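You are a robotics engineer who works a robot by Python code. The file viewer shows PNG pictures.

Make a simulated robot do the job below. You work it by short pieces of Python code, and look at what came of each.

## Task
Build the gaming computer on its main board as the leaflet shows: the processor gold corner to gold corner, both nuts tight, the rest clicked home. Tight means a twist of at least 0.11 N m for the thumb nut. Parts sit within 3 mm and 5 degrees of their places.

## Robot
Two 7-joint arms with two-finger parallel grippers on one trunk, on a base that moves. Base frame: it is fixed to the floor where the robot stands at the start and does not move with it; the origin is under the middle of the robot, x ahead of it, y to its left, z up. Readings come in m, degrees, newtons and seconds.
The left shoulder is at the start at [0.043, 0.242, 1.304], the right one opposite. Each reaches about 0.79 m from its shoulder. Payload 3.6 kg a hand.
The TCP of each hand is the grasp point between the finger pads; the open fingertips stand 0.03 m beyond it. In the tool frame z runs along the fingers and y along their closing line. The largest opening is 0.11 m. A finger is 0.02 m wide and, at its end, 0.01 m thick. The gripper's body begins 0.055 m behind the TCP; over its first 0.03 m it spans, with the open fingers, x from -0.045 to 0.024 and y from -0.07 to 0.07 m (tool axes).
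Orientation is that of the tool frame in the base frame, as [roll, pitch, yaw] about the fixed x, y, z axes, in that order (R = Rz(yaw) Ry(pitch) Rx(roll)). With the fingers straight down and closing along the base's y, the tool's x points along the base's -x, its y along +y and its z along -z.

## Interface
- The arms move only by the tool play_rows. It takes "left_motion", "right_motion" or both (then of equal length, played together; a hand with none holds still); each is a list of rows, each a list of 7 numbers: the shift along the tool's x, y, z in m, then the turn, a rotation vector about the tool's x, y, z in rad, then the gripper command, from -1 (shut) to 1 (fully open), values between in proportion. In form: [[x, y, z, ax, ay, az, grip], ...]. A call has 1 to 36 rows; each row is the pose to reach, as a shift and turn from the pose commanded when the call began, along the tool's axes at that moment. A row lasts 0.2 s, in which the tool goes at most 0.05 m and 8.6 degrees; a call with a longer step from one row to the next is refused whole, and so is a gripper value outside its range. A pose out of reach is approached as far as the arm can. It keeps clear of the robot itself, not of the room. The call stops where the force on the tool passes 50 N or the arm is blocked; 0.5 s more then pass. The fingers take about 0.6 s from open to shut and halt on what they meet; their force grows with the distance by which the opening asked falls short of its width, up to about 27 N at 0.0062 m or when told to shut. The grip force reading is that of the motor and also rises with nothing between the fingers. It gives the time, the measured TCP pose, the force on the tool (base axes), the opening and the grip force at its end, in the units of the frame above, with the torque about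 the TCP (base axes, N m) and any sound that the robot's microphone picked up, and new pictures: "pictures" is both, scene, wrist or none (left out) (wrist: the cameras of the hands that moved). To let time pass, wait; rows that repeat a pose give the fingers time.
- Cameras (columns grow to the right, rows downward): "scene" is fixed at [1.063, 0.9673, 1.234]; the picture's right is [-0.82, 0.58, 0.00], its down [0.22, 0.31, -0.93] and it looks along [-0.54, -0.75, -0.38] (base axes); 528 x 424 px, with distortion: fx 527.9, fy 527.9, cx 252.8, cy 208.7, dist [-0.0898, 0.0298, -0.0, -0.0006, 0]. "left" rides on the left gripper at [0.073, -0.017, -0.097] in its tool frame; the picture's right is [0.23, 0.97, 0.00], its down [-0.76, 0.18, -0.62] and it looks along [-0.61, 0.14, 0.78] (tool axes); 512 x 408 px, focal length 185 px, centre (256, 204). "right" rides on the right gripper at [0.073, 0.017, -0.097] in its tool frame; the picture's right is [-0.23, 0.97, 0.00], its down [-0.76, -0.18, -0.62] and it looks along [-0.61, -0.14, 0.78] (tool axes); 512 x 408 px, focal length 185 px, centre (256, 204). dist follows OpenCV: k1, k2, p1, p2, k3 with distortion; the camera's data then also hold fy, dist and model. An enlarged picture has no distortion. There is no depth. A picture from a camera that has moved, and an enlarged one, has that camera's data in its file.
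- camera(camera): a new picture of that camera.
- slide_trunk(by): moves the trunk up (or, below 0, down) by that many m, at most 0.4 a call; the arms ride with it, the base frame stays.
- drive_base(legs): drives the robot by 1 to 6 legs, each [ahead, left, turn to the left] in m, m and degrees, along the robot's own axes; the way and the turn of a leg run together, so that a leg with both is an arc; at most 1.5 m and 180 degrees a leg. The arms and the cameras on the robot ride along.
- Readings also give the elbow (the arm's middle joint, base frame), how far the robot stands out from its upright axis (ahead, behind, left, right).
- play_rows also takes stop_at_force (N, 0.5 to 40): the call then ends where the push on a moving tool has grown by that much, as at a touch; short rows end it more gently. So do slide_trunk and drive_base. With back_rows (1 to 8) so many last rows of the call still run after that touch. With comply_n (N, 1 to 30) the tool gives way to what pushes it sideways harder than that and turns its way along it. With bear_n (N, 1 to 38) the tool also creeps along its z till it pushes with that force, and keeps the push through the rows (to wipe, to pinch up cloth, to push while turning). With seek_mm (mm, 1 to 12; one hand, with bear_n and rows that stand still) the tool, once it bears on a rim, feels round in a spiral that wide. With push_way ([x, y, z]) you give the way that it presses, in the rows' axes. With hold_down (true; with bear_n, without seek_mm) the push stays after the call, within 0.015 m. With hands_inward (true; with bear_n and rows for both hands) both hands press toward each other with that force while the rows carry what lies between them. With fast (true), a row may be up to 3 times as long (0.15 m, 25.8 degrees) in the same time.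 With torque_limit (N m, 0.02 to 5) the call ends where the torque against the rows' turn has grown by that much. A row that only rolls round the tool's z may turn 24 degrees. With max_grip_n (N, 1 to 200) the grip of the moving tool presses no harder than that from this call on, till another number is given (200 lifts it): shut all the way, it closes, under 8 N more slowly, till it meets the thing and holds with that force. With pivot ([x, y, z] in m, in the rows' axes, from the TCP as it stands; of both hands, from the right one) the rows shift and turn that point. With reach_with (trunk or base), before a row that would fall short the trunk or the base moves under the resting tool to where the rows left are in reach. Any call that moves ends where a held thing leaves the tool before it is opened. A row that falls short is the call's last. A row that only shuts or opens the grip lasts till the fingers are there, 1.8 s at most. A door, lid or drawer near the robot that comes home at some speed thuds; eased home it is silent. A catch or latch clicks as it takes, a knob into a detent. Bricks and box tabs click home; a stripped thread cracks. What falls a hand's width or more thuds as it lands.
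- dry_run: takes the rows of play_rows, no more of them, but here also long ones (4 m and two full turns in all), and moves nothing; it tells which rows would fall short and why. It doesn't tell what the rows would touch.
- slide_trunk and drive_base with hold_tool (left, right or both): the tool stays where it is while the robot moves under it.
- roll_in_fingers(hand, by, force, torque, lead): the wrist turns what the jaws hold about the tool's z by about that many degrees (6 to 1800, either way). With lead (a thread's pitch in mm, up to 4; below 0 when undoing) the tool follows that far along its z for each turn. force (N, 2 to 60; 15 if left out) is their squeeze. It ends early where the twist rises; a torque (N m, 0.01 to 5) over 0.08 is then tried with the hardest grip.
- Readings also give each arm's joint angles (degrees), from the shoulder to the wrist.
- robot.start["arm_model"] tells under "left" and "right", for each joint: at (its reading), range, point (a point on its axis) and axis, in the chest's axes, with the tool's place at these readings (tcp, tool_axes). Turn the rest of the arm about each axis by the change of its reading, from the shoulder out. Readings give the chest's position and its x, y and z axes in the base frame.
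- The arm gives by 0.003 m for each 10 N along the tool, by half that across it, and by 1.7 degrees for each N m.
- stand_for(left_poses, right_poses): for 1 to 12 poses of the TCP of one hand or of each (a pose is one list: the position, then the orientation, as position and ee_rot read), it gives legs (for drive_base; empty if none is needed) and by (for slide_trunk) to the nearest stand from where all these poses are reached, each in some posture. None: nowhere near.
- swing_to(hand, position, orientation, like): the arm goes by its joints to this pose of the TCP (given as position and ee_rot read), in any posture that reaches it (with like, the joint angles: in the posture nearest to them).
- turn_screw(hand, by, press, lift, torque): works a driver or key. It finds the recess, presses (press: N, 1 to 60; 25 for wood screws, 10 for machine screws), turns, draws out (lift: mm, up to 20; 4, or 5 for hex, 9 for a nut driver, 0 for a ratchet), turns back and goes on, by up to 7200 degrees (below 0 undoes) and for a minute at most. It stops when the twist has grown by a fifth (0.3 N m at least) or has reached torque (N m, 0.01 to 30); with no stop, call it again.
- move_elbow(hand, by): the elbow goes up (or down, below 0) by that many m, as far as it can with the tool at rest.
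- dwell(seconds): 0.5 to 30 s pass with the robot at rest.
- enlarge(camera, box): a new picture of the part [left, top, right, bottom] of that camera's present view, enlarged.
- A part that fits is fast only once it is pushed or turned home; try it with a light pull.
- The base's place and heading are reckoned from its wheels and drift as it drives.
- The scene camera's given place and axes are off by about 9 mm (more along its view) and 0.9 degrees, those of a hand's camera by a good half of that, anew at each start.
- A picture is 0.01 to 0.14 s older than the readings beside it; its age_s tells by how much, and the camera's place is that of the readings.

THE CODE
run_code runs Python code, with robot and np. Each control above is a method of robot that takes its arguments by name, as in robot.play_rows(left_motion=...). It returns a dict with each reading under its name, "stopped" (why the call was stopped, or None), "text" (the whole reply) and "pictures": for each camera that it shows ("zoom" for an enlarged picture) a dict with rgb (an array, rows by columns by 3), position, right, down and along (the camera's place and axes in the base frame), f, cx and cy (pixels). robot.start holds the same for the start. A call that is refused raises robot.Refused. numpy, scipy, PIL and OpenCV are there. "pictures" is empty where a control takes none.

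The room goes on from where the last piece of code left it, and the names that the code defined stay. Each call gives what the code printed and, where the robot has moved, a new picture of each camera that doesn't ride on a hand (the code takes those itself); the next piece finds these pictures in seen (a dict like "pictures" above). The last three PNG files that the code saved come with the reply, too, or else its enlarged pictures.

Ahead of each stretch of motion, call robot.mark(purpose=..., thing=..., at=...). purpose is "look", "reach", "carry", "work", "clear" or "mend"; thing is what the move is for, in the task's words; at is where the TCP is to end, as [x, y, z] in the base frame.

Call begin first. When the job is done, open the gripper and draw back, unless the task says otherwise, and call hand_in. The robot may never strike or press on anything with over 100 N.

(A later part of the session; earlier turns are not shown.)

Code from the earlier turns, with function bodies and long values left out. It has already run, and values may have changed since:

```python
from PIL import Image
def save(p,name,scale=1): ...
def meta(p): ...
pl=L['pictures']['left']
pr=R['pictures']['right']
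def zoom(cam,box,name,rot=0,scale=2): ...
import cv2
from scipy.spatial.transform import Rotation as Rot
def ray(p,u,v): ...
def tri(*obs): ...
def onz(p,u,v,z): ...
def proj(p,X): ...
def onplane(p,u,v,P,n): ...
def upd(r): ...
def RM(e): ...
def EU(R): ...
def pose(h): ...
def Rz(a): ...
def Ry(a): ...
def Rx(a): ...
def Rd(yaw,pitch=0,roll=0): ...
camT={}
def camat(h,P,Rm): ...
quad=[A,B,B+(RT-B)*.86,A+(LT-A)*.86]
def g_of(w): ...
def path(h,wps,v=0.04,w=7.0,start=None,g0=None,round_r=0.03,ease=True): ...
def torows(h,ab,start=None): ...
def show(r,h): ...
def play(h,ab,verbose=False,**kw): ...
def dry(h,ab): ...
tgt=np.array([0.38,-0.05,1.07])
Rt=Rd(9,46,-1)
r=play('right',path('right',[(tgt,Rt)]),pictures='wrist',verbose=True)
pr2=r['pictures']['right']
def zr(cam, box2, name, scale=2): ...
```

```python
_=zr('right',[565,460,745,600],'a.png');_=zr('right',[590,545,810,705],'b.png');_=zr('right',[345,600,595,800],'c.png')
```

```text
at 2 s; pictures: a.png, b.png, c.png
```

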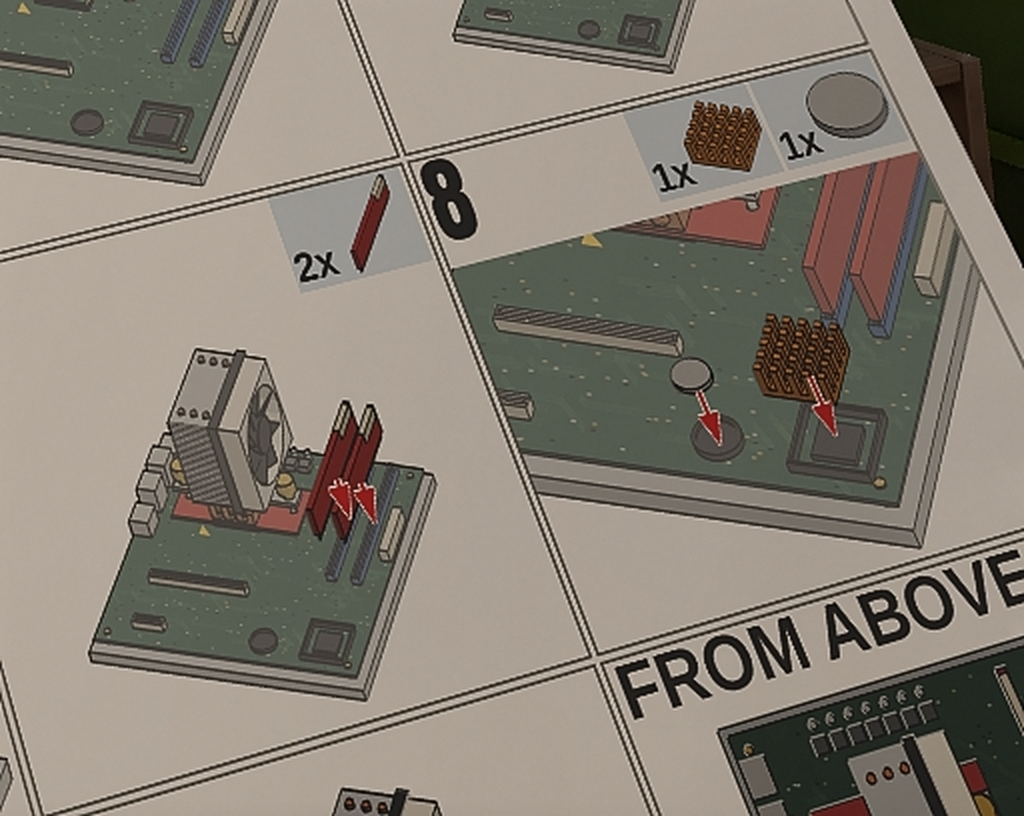

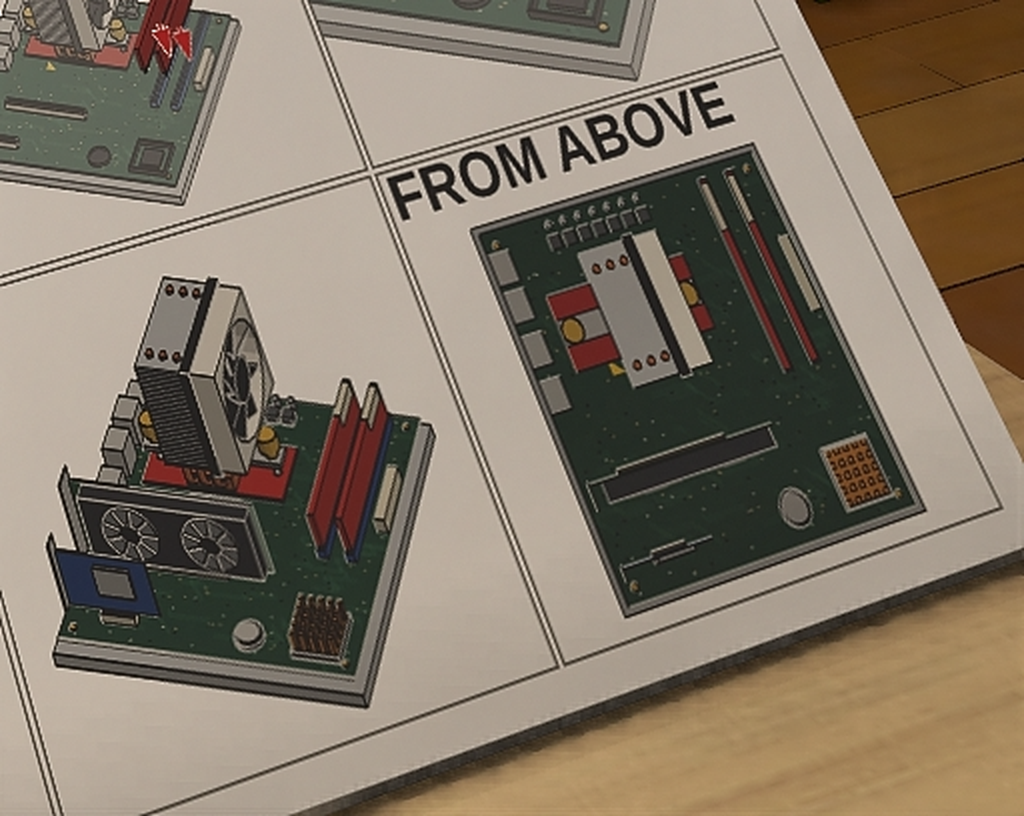

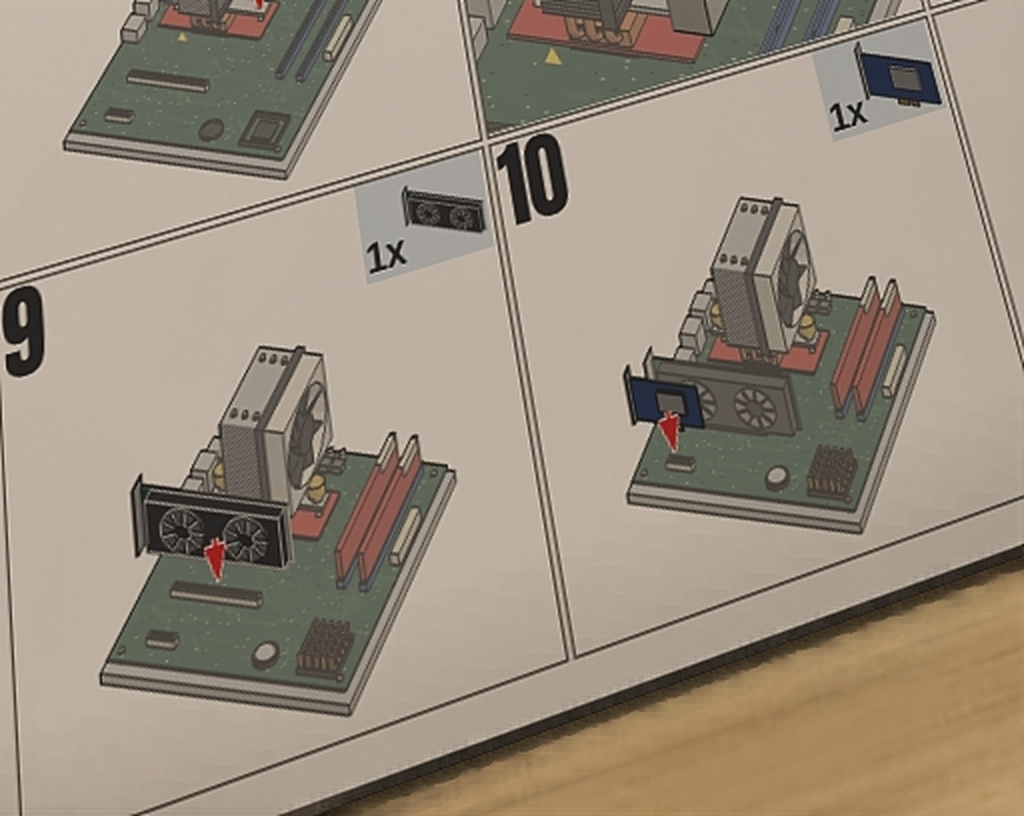

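```python
import time, pickle
views={}
def mosaic(cam,box,k=6):
    W,H=(528,424) if cam=='scene' else (512,408)
    tw,th=W/k,H/k
    l,t,r_,b=box
    nx=max(1,int(np.ceil((r_-l)/(tw*.95))));ny=max(1,int(np.ceil((b-t)/(th*.95))))
    xs=np.linspace(l,r_-tw,nx) if nx>1 else [(l+r_-tw)/2]; ys=np.linspace(t,b-th,ny) if ny>1 else [(t+b-th)/2]
    tiles=[]
    for y in ys:
        for x in xs:
            x=float(np.clip(x,0,W-tw));y=float(np.clip(y,0,H-th))
            tiles.append(robot.enlarge(camera=cam,box=[x,y,x+tw,y+th])['pictures']['zoom'])
    f=tiles[0]['f']
    x0=min(-z['cx']/z['f'] for z in tiles);y0=min(-z['cy']/z['f'] for z in tiles)
    x1=max((z['rgb'].shape[1]-z['cx'])/z['f'] for z in tiles);y1=max((z['rgb'].shape[0]-z['cy'])/z['f'] for z in tiles)
    cx,cy=-x0*f,-y0*f;w,h=int((x1-x0)*f),int((y1-y0)*f)
    out=np.zeros((h,w,3),np.uint8)
    for z in tiles:
        s=f/z['f'];M=np.array([[s,0,cx-s*z['cx']+.5*s-.5],[0,s,cy-s*z['cy']+.5*s-.5]])
        im=cv2.warpAffine(z['rgb'],M,(w,h),flags=cv2.INTER_CUBIC,borderMode=cv2.BORDER_REPLICATE)
        m=cv2.warpAffine(np.ones(z['rgb'].shape[:2],np.uint8),M,(w,h),flags=cv2.INTER_NEAREST)>0
        out[m]=im[m]
    p={k_:tiles[0][k_] for k_ in('position','right','down','along')};p.update(rgb=out,f=f,cx=cx,cy=cy,cam=cam)
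    if cam!='scene': p['tcp']=pose(cam)
    return p
def flip(p):
    q=dict(p);h,w=p['rgb'].shape[:2];q['rgb']=np.ascontiguousarray(p['rgb'][::-1,::-1]);q['right']=-p['right'];q['down']=-p['down'];q['cx']=w-p['cx'];q['cy']=h-p['cy'];q['flipped']=True;return q
t=time.time()
views['S0']=mosaic('scene',[90,195,490,424]);print(time.time()-t,views['S0']['rgb'].shape,views['S0']['f'])
views['L0']=flip(mosaic('left',[115,112,345,255]))
views['R0']=flip(mosaic('right',[340,0,512,160]))
print(time.time()-t)
for k in views: print(k,meta(views[k]))
save(views['S0'],'a.png');save(views['L0'],'b.png');save(views['R0'],'c.png')
```

```text
11.22372031211853 (1401, 2437, 3) 3120.8
18.648804664611816
S0 {'position': array([1.063 , 0.9673, 1.234 ]), 'right': array([-0.8151,  0.5794,  0.    ]), 'down': array([ 0.2187,  0.3077, -0.926 ]), 'along': array([-0.5365, -0.7548, -0.3775]), 'f': 3120.8, 'cx': 987.4692993208548, 'cy': 87.28147758643354, 'cam': 'scene'}
L0 {'position': array([0.2916, 0.3992, 1.2059]), 'right': array([ 0.2278, -0.9737, -0.0012]), 'down': array([-0.7621, -0.1775, -0.6227]), 'along': array([ 0.6061,  0.1429, -0.7825]), 'f': 1112.5, 'cx': 533.9, 'cy': 305.8533195394026, 'cam': 'left', 'tcp': (array([0.3646, 0.4173, 1.1084]), array([[-1.    , -0.    , -0.0017],
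       [-0.    ,  1.    , -0.    ],
       [ 0.0017, -0.    , -1.    ]])), 'flipped': True}
R0 {'position': array([ 0.259 , -0.0525,  1.0894]), 'right': array([ 0.0044, -0.9853, -0.1709]), 'down': array([-0.113 ,  0.1693, -0.9791]), 'along': array([ 0.9936,  0.0236, -0.1106]), 'f': 1112.5, 'cx': 1535.9, 'cy': -264.0, 'cam': 'right', 'tcp': (array([ 0.3816, -0.048 ,  1.073 ]), array([[-0.6884, -0.168 ,  0.7056],
       [-0.1103,  0.9857,  0.1272],
       [-0.7169,  0.0097, -0.6971]])), 'flipped': True}
at 2 s; pictures: b.png, c.png
```

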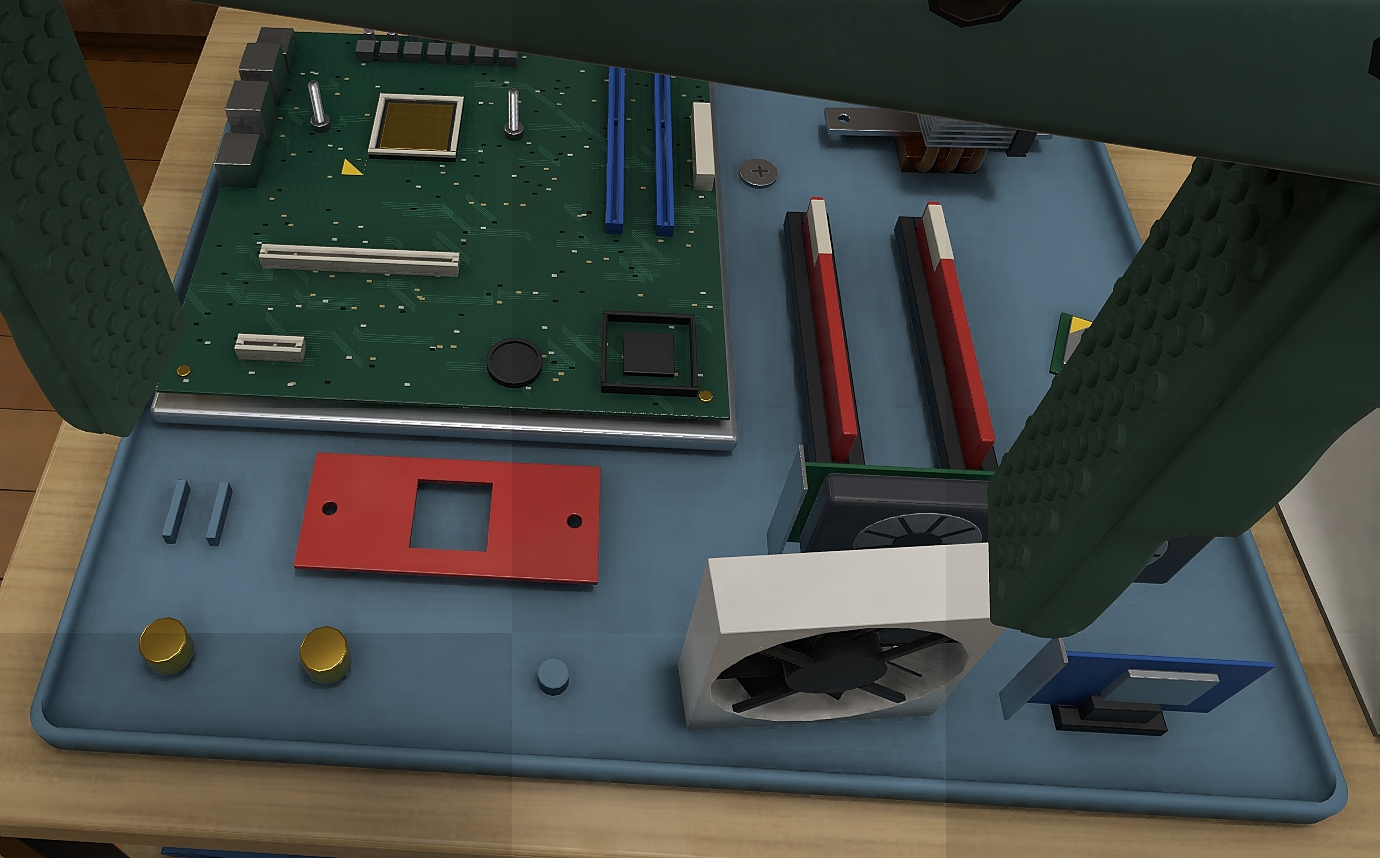

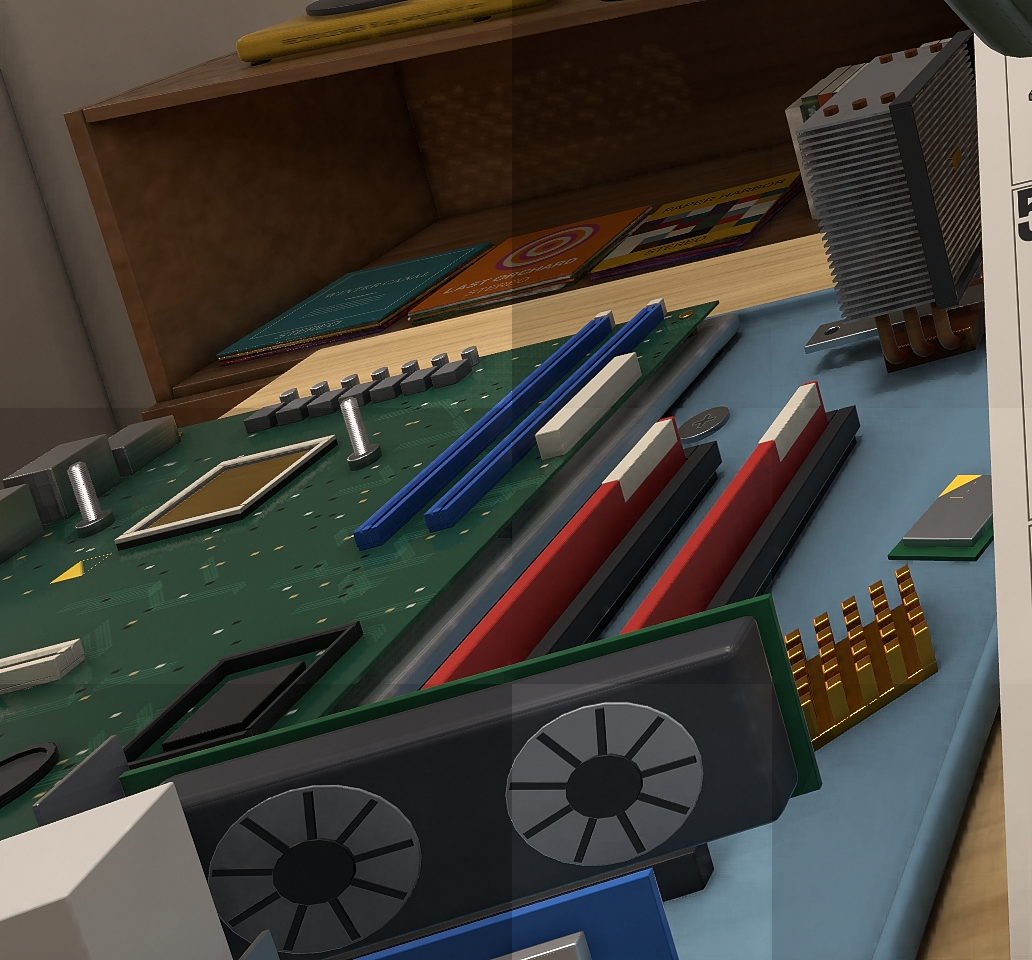

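```python
from PIL import ImageDraw
def crop(p,box,name,scale=1,grid=50,marks=None,lines=None,gamma=1.0):
    l,t,r_,b=[int(x) for x in box]
    a=p['rgb']
    if gamma!=1: a=(255*(a/255.)**gamma).astype(np.uint8)
    im=Image.fromarray(a).crop((l,t,r_,b)).resize((int((r_-l)*scale),int((b-t)*scale)),Image.BICUBIC)
    d=ImageDraw.Draw(im)
    if grid:
        for x in range((l//grid+1)*grid,r_,grid):
            d.line([((x-l)*scale,0),((x-l)*scale,8)],fill=(255,255,0));d.text(((x-l)*scale+2,8),str(x),fill=(255,255,0))
        for y in range((t//grid+1)*grid,b,grid):
            d.line([(0,(y-t)*scale),(8,(y-t)*scale)],fill=(255,255,0));d.text((10,(y-t)*scale-5),str(y),fill=(255,255,0))
    for m in (marks if marks is not None else []):
        x,y=(m[0]-l)*scale,(m[1]-t)*scale
        d.line([(x-5,y),(x+5,y)],fill=(255,0,255));d.line([(x,y-5),(x,y+5)],fill=(255,0,255))
    for ln in (lines or []):
        d.line([((q[0]-l)*scale,(q[1]-t)*scale) for q in ln],fill=(0,255,255))
    if name: im.save(name)
    return im
crop(views['S0'],[0,0,1250,1000],'a.png',grid=100)
crop(views['S0'],[1150,0,2437,1000],'b.png',grid=100)
crop(views['S0'],[500,450,1900,1401],'c.png',grid=100)
```

```text
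at 2 s; pictures: a.png, b.png, c.png
```

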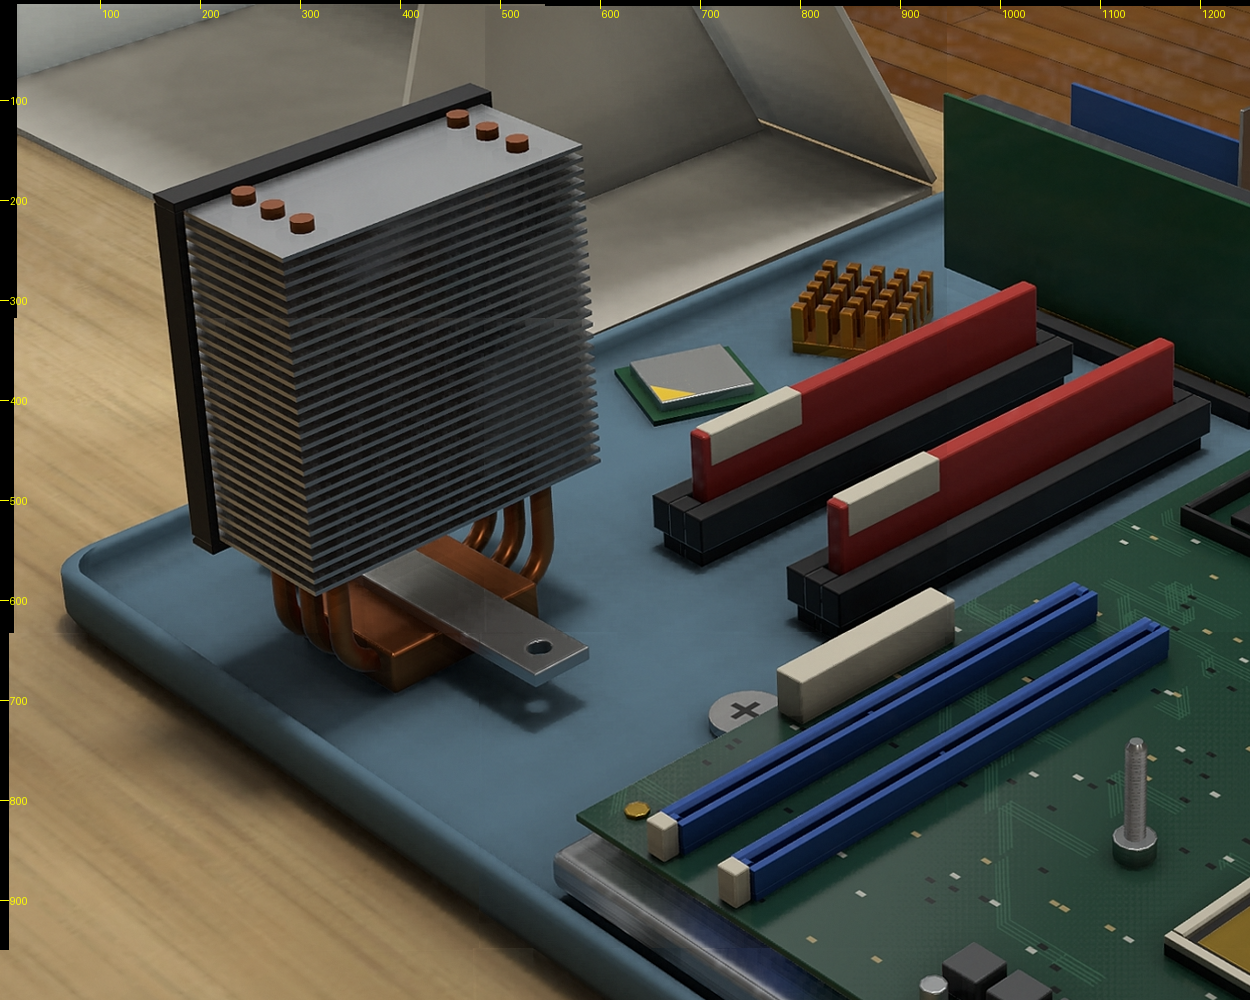

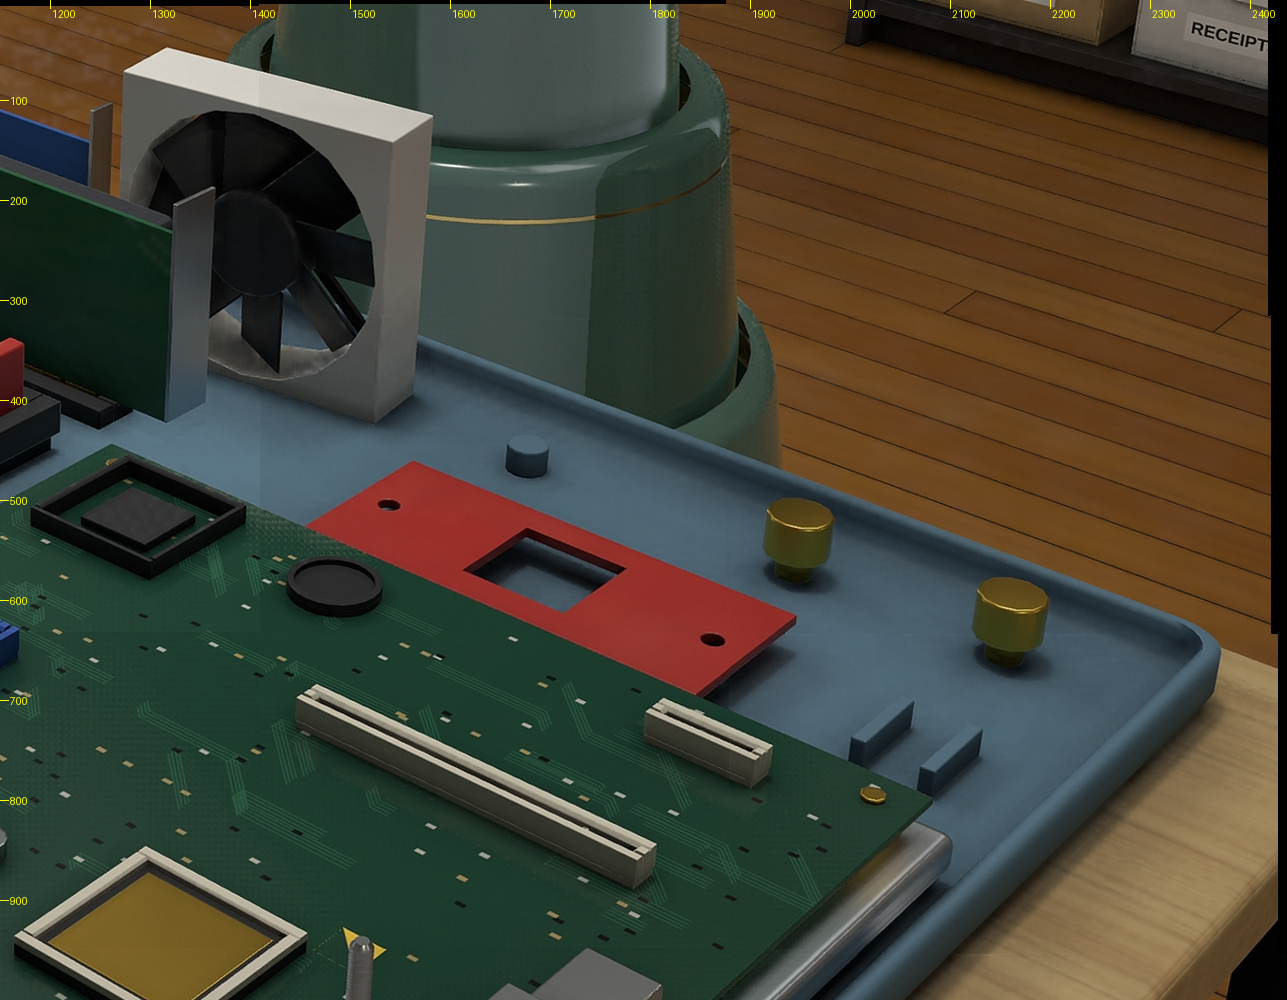

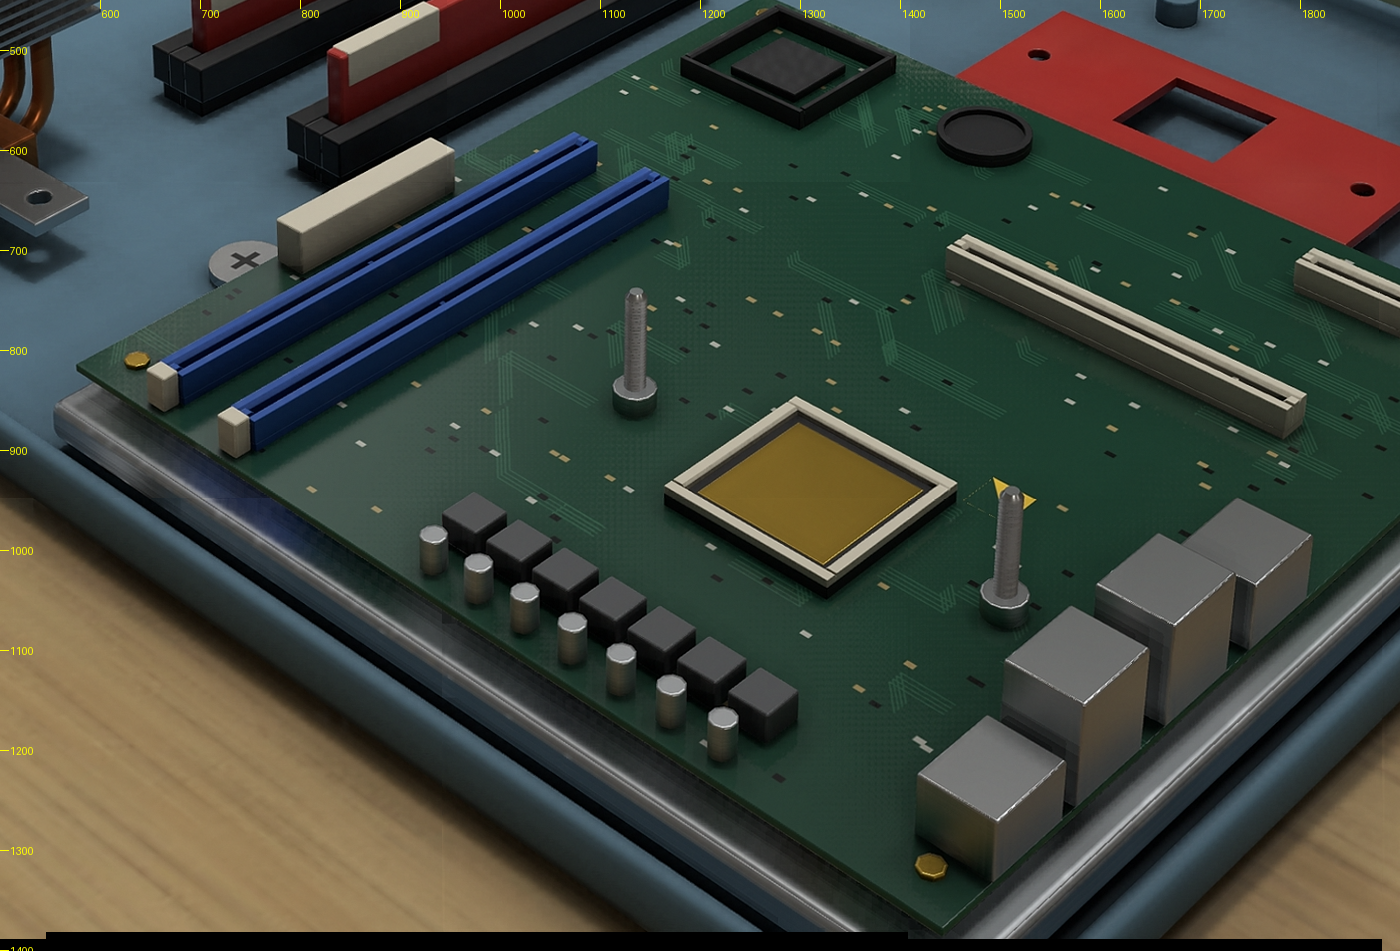

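```python
from scipy.optimize import least_squares
obs={}
def O(name,**kw): obs.setdefault(name,{}).update(kw)
O('sk_fr',S0=(1165,937),L0=(463,96),R0=(336,436));O('sk_nr',S0=(1296,847),L0=(456,157));O('sk_nl',S0=(1457,935),L0=(369,153),R0=(116,543));O('sk_fl',S0=(1329,1037),L0=(380,94),R0=(223,462))
O('sc_nl',S0=(2023,794),L0=(184,371));O('sc_fr',S0=(637,809),R0=(686,315))
O('stud_r',S0=(1136,742),L0=(514,91),R0=(348,400));O('stud_l',S0=(1512,941),L0=(312,83),R0=(77,464))
O('pl_hr',S0=(1539,505),L0=(574,520));O('pl_hl',S0=(1862,639),L0=(329,508));O('pl_nr',S0=(1563,461),L0=(597,583));O('pl_nl',S0=(1946,616),L0=(295,568))
O('pw_nr',S0=(1676,528),L0=(486,551));O('pw_nl',S0=(1776,569),L0=(409,547));O('pw_fl',S0=(1714,612),L0=(417,479));O('pw_fr',S0=(1613,570),L0=(492,483))
O('fan_fl',S0=(1542,141),L0=(709,559));O('fan_nl',S0=(1582,116),L0=(720,633));O('fan_nr',S0=(1317,47),R0=(68,897));O('fan_fr',S0=(1274,72),R0=(173,783))
O('fan_nlb',S0=(1564,395),L0=(689,728))
O('co_hl',S0=(539,647),L0=(844,118),R0=(831,331));O('coin',S0=(745,710),L0=(759,171),R0=(706,420))
O('bd_fr',S0=(577,817),R0=(718,302));O('bd_nl',S0=(2083,802),L0=(159,392));O('bd_nr',S0=(1262,445),L0=(730,419))
O('co_p1',S0=(517,139),R0=(831,107));O('co_p3',S0=(457,115),R0=(888,95));O('co_p4',S0=(302,219),R0=(886,56));O('co_p6',S0=(243,191),R0=(938,46))
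O('co_nl',S0=(582,145),R0=(798,129));O('co_nlb',S0=(600,461),R0=(840,318))
O('nut1',S0=(1949,513),L0=(324,650));O('nut2',S0=(2161,593),L0=(164,640))
O('gpu_tr',S0=(944,95),R0=(771,594));O('gpu_br',S0=(944,266),R0=(820,782))
O('wifi_tr',S0=(1072,84),L0=(1274,662),R0=(655,869))
O('cpu_g',S0=(661,401),L0=(1071,317),R0=(955,476))
O('ram1_f',S0=(838,500),L0=(817,199),R0=(668,418));O('ram2_f',S0=(700,431),L0=(932,204),R0=(811,382))
O('ram1_n',S0=(1165,341),L0=(848,431));O('ram2_n',S0=(1027,285),L0=(987,440))
O('ch_fr',S0=(1181,507),L0=(696,316),R0=(361,623));O('ch_fl',S0=(1299,565),L0=(603,312));O('ch_nl',S0=(1396,507),L0=(602,387));O('ch_nr',S0=(1279,456),L0=(699,391))
O('cell_h',S0=(1485,581),L0=(514,360))
def Cmat(p): return np.stack([p['right'],p['down'],p['along']],1)
def adj(p,dt,dr):
    q=dict(p);C=Rot.from_rotvec(dr).as_matrix()@Cmat(p);q.update(position=np.array(p['position'])+dt,right=C[:,0],down=C[:,1],along=C[:,2]);return q
vn=['S0','L0','R0'];names=list(obs)
X0=np.array([tri(*[(views[v],*uv) for v,uv in obs[n].items()])[0] for n in names])
def res(x):
    cams={v:adj(views[v],x[6*i:6*i+3],x[6*i+3:6*i+6]) for i,v in enumerate(vn)};X=x[18:].reshape(-1,3);r=[]
    for n,Xi in zip(names,X):
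        for v,uv in obs[n].items(): r+=list(proj(cams[v],Xi)-uv)
    for i,v in enumerate(vn):
        s=1 if v=='S0' else .55
        r+=list(x[6*i:6*i+3]/(.006*s))+list(x[6*i+3:6*i+6]/(np.radians(.6)*s))
    I=lambda n:X[names.index(n)][2]
    r+=[(I('bd_fr')-I('bd_nl'))/.0003,(I('bd_nr')-I('bd_nl'))/.0003,(I('sc_fr')-I('sc_nl'))/.0003,(I('stud_l')-I('stud_r'))/.0004]
    return np.array(r)
s=least_squares(res,np.r_[np.zeros(18),X0.ravel()],loss='soft_l1',x_scale=.001)
print(s.x[:18].reshape(3,6));X=dict(zip(names,s.x[18:].reshape(-1,3)))
cams={v:adj(views[v],s.x[6*i:6*i+3],s.x[6*i+3:6*i+6]) for i,v in enumerate(vn)}
d=X['bd_nl']-X['bd_nr'];yawB=np.degrees(np.arctan2(-d[0],d[1]));d=X['bd_fr']-X['bd_nr'];print(yawB,np.degrees(np.arctan2(d[1],d[0])))
OB=(X['sk_fr']+X['sk_nr']+X['sk_fl']+X['sk_nl'])/4;OB[2]=X['bd_nl'][2];print(OB)
for n in names: print(n,X[n],(Rz(-yawB)@(X[n]-OB)*1000).round(1),[np.round(np.linalg.norm(proj(cams[v],X[n])-uv),1) for v,uv in obs[n].items()])
```

```text
[[ 0.0028 -0.0047 -0.0009 -0.0025  0.0007 -0.0026]
 [-0.0015  0.001   0.0017 -0.0002 -0.0009  0.0054]
 [ 0.0006  0.0002 -0.0013 -0.0038 -0.0064 -0.0001]]
10.156245604003665 10.386722940916377
[0.6935 0.5591 0.8131]
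sk_fr [0.7191 0.5415 0.8189] [ 22.1 -21.8   5.8] [np.float64(0.1), np.float64(1.3), np.float64(1.2)]
sk_nr [0.6753 0.533  0.8184] [-22.5 -22.4   5.3] [np.float64(0.1), np.float64(0.1)]
sk_nl [0.6677 0.5763 0.8182] [-22.3  21.5   5.1] [np.float64(0.0), np.float64(0.7), np.float64(0.4)]
sk_fl [0.7119 0.5855 0.8185] [22.8 22.8  5.4] [np.float64(0.3), np.float64(0.8), np.float64(0.5)]
sc_nl [0.5241 0.6114 0.8153] [-157.5   81.4    2.2] [np.float64(0.3), np.float64(0.6)]
sc_fr [0.7845 0.4317 0.8152] [  67.1 -141.4    2.1] [np.float64(0.5), np.float64(1.3)]
stud_r [0.7022 0.5095 0.8435] [ -0.2 -50.3  30.4] [np.float64(0.6), np.float64(0.4), np.float64(0.8)]
stud_l [0.6848 0.6079 0.8438] [ 0.  49.6 30.7] [np.float64(0.3), np.float64(1.5), np.float64(0.4)]
pl_hr [0.5009 0.4344 0.8011] [-211.5  -88.7  -11.9] [np.float64(0.2), np.float64(0.3)]
pl_hl [0.483  0.5325 0.8014] [-211.9   11.   -11.7] [np.float64(0.3), np.float64(0.5)]
pl_nr [0.4767 0.4199 0.8006] [-237.9  -98.8  -12.5] [np.float64(0.1), np.float64(0.1)]
pl_nl [0.4553 0.5369 0.8005] [-238.4   20.2  -12.6] [np.float64(0.0), np.float64(0.0)]
pw_nr [0.4795 0.4654 0.8012] [-227.1  -54.4  -11.9] [np.float64(0.1), np.float64(0.1)]
pw_nl [0.474  0.4959 0.8011] [-227.2  -23.5  -12. ] [np.float64(0.2), np.float64(0.3)]
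pw_fl [0.5042 0.5016 0.8015] [-196.5  -23.2  -11.6] [np.float64(0.2), np.float64(0.4)]
pw_fr [0.5097 0.471  0.8012] [-196.4  -54.3  -11.9] [np.float64(0.0), np.float64(0.1)]
fan_fl [0.4558 0.383  0.8818] [-265.1 -131.4   68.7] [np.float64(0.1), np.float64(0.2)]
fan_nl [0.4325 0.3763 0.8816] [-289.1 -133.9   68.5] [np.float64(0.6), np.float64(0.6)]
fan_nr [0.459  0.2886 0.8816] [-278.5 -224.9   68.5] [np.float64(0.5), np.float64(0.2)]
fan_fr [0.4827 0.2963 0.8813] [-253.8 -221.4   68.2] [np.float64(0.5), np.float64(0.2)]
fan_nlb [0.433  0.3773 0.7904] [-288.5 -133.   -22.7] [np.float64(1.4), np.float64(3.3)]
co_hl [0.7639 0.3447 0.806 ] [  31.5 -223.4   -7.1] [np.float64(0.3), np.float64(1.3), np.float64(1.3)]
coin [0.727  0.383  0.7936] [   1.9 -179.2  -19.5] [np.float64(0.3), np.float64(0.5), np.float64(0.8)]
bd_fr [0.7957 0.4239 0.8131] [  76.8 -151.1    0. ] [np.float64(0.5), np.float64(1.0)]
bd_nl [0.5127 0.6193 0.8131] [-167.4   91.2    0. ] [np.float64(0.5), np.float64(1.7)]
bd_nr [0.5556 0.3799 0.8132] [-167.4 -152.1    0.1] [np.float64(0.5), np.float64(0.8)]
co_p1 [0.7398 0.3011 0.9245] [   0.1 -262.   111.4] [np.float64(0.1), np.float64(0.1)]
co_p3 [0.7447 0.2776 0.9242] [   0.8 -286.1  111.1] [np.float64(0.2), np.float64(0.4)]
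co_p4 [0.8042 0.3145 0.9243] [  65.8 -260.2  111.2] [np.float64(0.1), np.float64(0.2)]
co_p6 [0.8087 0.2898 0.9238] [  65.9 -285.4  110.7] [np.float64(0.0), np.float64(0.0)]
co_nl [0.725  0.3074 0.9214] [ -13.4 -253.2  108.3] [np.float64(0.9), np.float64(1.9)]
co_nlb [0.7263 0.3106 0.832 ] [ -11.5 -250.3   18.9] [np.float64(0.6), np.float64(0.8)]
nut1 [0.4239 0.5118 0.8089] [-273.8    1.    -4.2] [np.float64(0.3), np.float64(0.4)]
nut2 [0.4135 0.5707 0.8092] [-273.6   60.8   -3.9] [np.float64(0.0), np.float64(0.0)]
gpu_tr [0.541  0.2044 0.8571] [-212.6 -322.2   44. ] [np.float64(0.6), np.float64(0.3)]
gpu_br [0.5416 0.2051 0.7973] [-212.  -321.7  -15.8] [np.float64(1.6), np.float64(0.6)]
wifi_tr [0.4818 0.1929 0.8434] [-272.9 -323.1   30.3] [np.float64(1.1), np.float64(0.7), np.float64(0.2)]
cpu_g [0.662  0.2302 0.7955] [ -89.  -318.2  -17.6] [np.float64(2.4), np.float64(0.7), np.float64(2.1)]
ram1_f [0.6808 0.3555 0.8258] [ -48.4 -198.1   12.7] [np.float64(0.9), np.float64(0.7), np.float64(1.8)]
ram2_f [0.6906 0.3018 0.8257] [ -48.2 -252.8   12.6] [np.float64(0.4), np.float64(1.9), np.float64(1.5)]
ram1_n [0.553  0.3332 0.8257] [-178.1 -197.6   12.6] [np.float64(0.4), np.float64(0.5)]
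ram2_n [0.5624 0.2784 0.8248] [-178.6 -253.1   11.7] [np.float64(0.6), np.float64(0.8)]
ch_fr [0.6023 0.4015 0.819 ] [-117.6 -139.     5.9] [np.float64(0.7), np.float64(0.4), np.float64(0.3)]
ch_fl [0.5956 0.4419 0.8184] [-117.   -98.1    5.3] [np.float64(0.2), np.float64(0.4)]
ch_nl [0.5555 0.4346 0.8187] [-157.8  -98.2    5.6] [np.float64(0.1), np.float64(0.2)]
ch_nr [0.5626 0.395  0.8187] [-157.8 -138.4    5.6] [np.float64(0.7), np.float64(1.7)]
cell_h [0.5613 0.4744 0.8175] [-145.1  -60.     4.4] [np.float64(0.1), np.float64(0.1)]
at 2 s; pictures: none, as the robot has not moved
```

```python
yawB=10.25
def W(u,v,z): return OB+Rz(yawB)@np.array([u,v,z])/1000
def Bf(P): return Rz(-yawB)@(np.array(P)-OB)*1000
def pz(P,Rm): return [float(x) for x in P]+[float(x) for x in EU(Rm)]
print('table front',Bf(onz(cams['L0'],700,858,.783)),Bf(onz(pl,0,193/2,.783)),Bf(onz(pl,717/2,238/2,.783)))
for zz in(0.0,0.1,0.2,0.3): print('base front',zz,onz(pr,450/2,117/2,zz),onz(pr,530/2,100/2,zz))
ps=[pz(W(0,0,35),Rd(yawB)),pz(W(33,-273,110),Rd(yawB)),pz(W(-105,-335,10),Rd(yawB)),pz(W(-273,60,15),Rd(yawB)),pz(W(-273,-290,40),Rd(yawB-90))]
r=robot.stand_for(left_poses=ps);print(r)
r=robot.stand_for(left_poses=ps[:1]);print(r)
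r=robot.stand_for(left_poses=[pz(W(0,0,35),Rd(yawB))],right_poses=[pz(W(0,-50,35),Rd(yawB))]);print(r)
```

```text
table front [-330.6181 -137.0149  -30.0978] [-336.8935 -588.7127  -30.0978] [-332.2269  139.5875  -30.0978]
base front 0.0 [ 0.1852 -0.1273  0.    ] [0.1982 0.069  0.    ]
base front 0.1 [ 0.1874 -0.1143  0.1   ] [0.1993 0.0649 0.1   ]
base front 0.2 [ 0.1897 -0.1013  0.2   ] [0.2004 0.0609 0.2   ]
base front 0.3 [ 0.1919 -0.0883  0.3   ] [0.2016 0.0568 0.3   ]
{'stopped': None, 'text': 'legs: [[0.15, 0.15, 0.0], [0.0, 0.0, -15.0]]\nby: -0.1', 'legs': [[0.15, 0.15, 0.0], [0.0, 0.0, -15.0]], 'by': -0.1, 'pictures': {}}
{'stopped': None, 'text': 'legs: [[0.15, 0.15, 0.0]]\nby: -0.2', 'legs': [[0.15, 0.15, 0.0]], 'by': -0.2, 'pictures': {}}
{'stopped': None, 'text': 'legs: [[0.15, 0.3, 0.0], [0.0, 0.0, 15.0]]\nby: -0.3', 'legs': [[0.15, 0.3, 0.0], [0.0, 0.0, 15.0]], 'by': -0.3, 'pictures': {}}
at 2 s; pictures: scene
```

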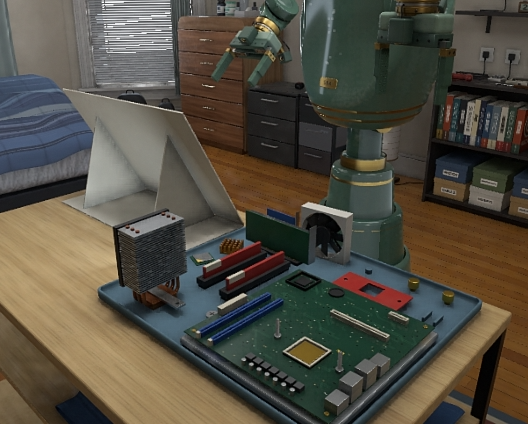

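```python
def T3(**kw):
    Xx,e=tri(*[(cams[v],*uv) for v,uv in kw.items()]);return Bf(Xx).round(1),e
def Z(v,uv,z): return Bf(onz(cams[v],*uv,OB[2]+z/1000)).round(1)
print('ram slot inner near-left top',T3(S0=(1168,630),L0=(606,222),R0=(354,530)))
print('ram slot outer near-left top',T3(S0=(1097,594),L0=(656,225),R0=(425,515)))
print('far',Z('S0',(751,868),9),Z('S0',(679,821),9))
print('pcie nl',T3(S0=(1806,846),L0=(259,257)),'nr',T3(S0=(1466,685),L0=(459,265)))
print('x1 nl',T3(S0=(1922,748),L0=(235,349)),'nr',T3(S0=(1814,700),L0=(303,351)))
print('io',T3(S0=(1811,985),L0=(215,162)),T3(S0=(1738,948),L0=(251,163)),T3(S0=(1659,984),L0=(261,108)))
print('gpu bracket top',T3(S0=(1325,204),L0=(801,447),R0=(113,736)))
print('wifi bracket top',T3(S0=(1240,108),L0=(1061,640)))
_=zr('right',[455,530,545,602],'a.png');_=zr('right',[595,590,690,666],'b.png')
crop(views['R0'],[770,10,1000,400],'c.png',scale=2.5,gamma=.7)
```

```text
ram slot inner near-left top (array([-65.9, -97.8,   9.2]), [0.0002, 0.0003, 0.0004])
ram slot outer near-left top (array([ -66.3, -121.7,    8.7]), [0.0002, 0.0002, 0.0001])
far [ 69.8 -99.3   9. ] [  69.4 -123.7    9. ]
pcie nl (array([-96.7,  60.8,   8.9]), [0.0001, 0.0001]) nr (array([-96.7, -31.1,   9. ]), [0.0003, 0.0003])
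x1 nl (array([-149. ,   60.1,    8.6]), [0.0001, 0.0001]) nr (array([-148.8,   31.3,    8.8]), [0.0006, 0.0006])
io (array([-45. ,  91.5,  17.5]), [0.0001, 0.0001]) (array([-44.9,  74.3,  17.5]), [0.0003, 0.0003]) (array([-14.5,  74.3,  25.7]), [0.0003, 0.0003])
gpu bracket top (array([-212.8, -167.5,   54.4]), [0.0004, 0.0004, 0.0004])
wifi bracket top (array([-274. , -249.2,   41.9]), [0.0009, 0.0009])
at 2 s; pictures: a.png, b.png, c.png
```

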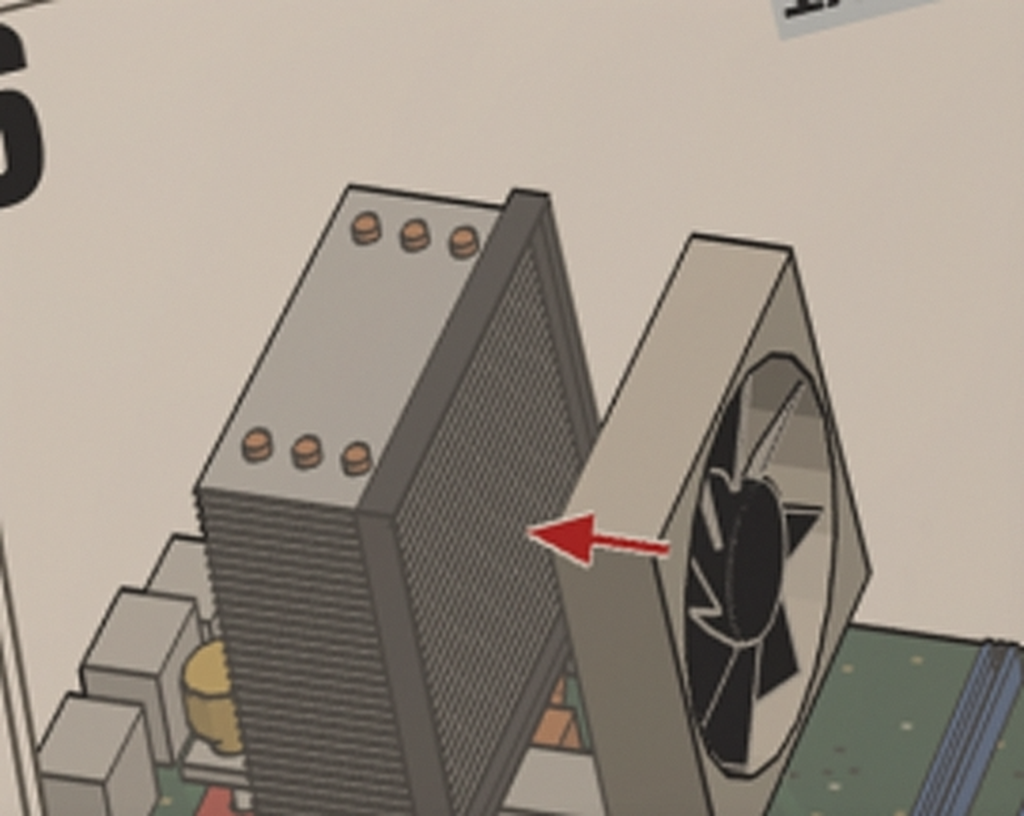

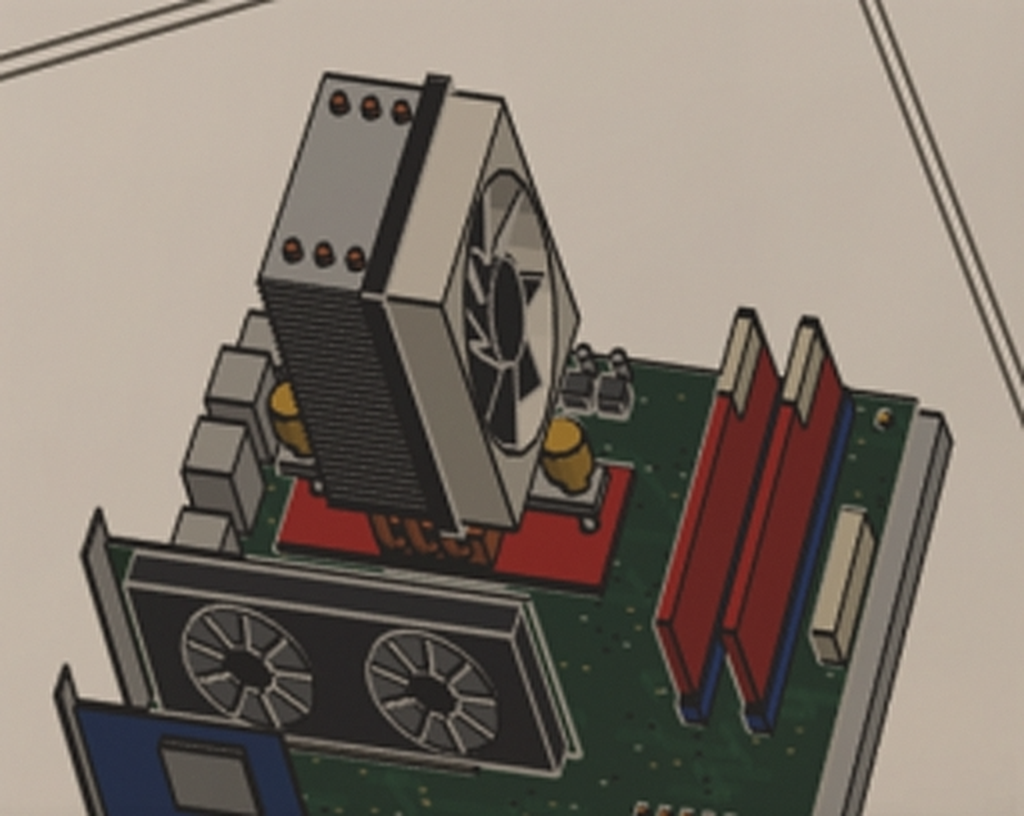

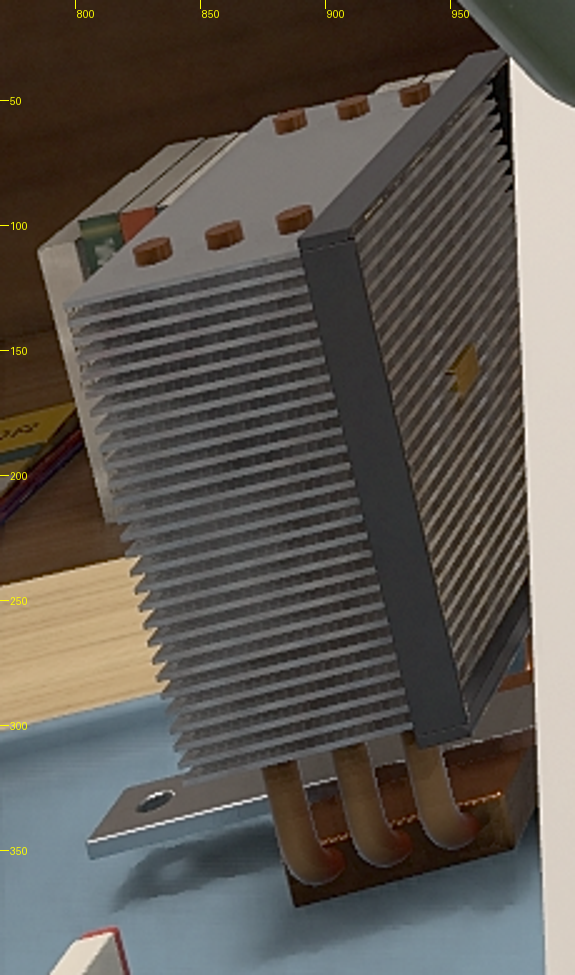

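```python
views['Sh']=mosaic('scene',[205,0,310,95]);views['Sh2']=mosaic('scene',[365,0,470,90])
def adjS(p): return adj(p,s.x[0:3],s.x[3:6])
def boxlines(p,P,Rm,lo,hi):
    c=np.array([[x,y,z] for x in(lo[0],hi[0]) for y in (lo[1],hi[1]) for z in(lo[2],hi[2])])
    q=[proj(p,P+Rm@k) for k in c]
    return [[q[i],q[j]] for i in range(8) for j in range(i) if bin(i^j).count('1')==1]
for v,h,nm in(('Sh','right','a.png'),('Sh2','left','b.png')):
    p=adjS(views[v]);P,Rm=pose(h)
    ln=boxlines(p,P,Rm,(-.045,-.07,-.085),(.024,.07,-.055))+boxlines(p,P,Rm,(-.01,.055,-.055),(.01,.065,.03))+boxlines(p,P,Rm,(-.01,-.065,-.055),(.01,-.055,.03))
    crop(p,[0,0,p['rgb'].shape[1],p['rgb'].shape[0]],nm,scale=1.6,lines=ln,marks=[proj(p,P+Rm@camT[h]['t'])],gamma=.7)
```

```text
at 2 s; pictures: a.png, b.png
```

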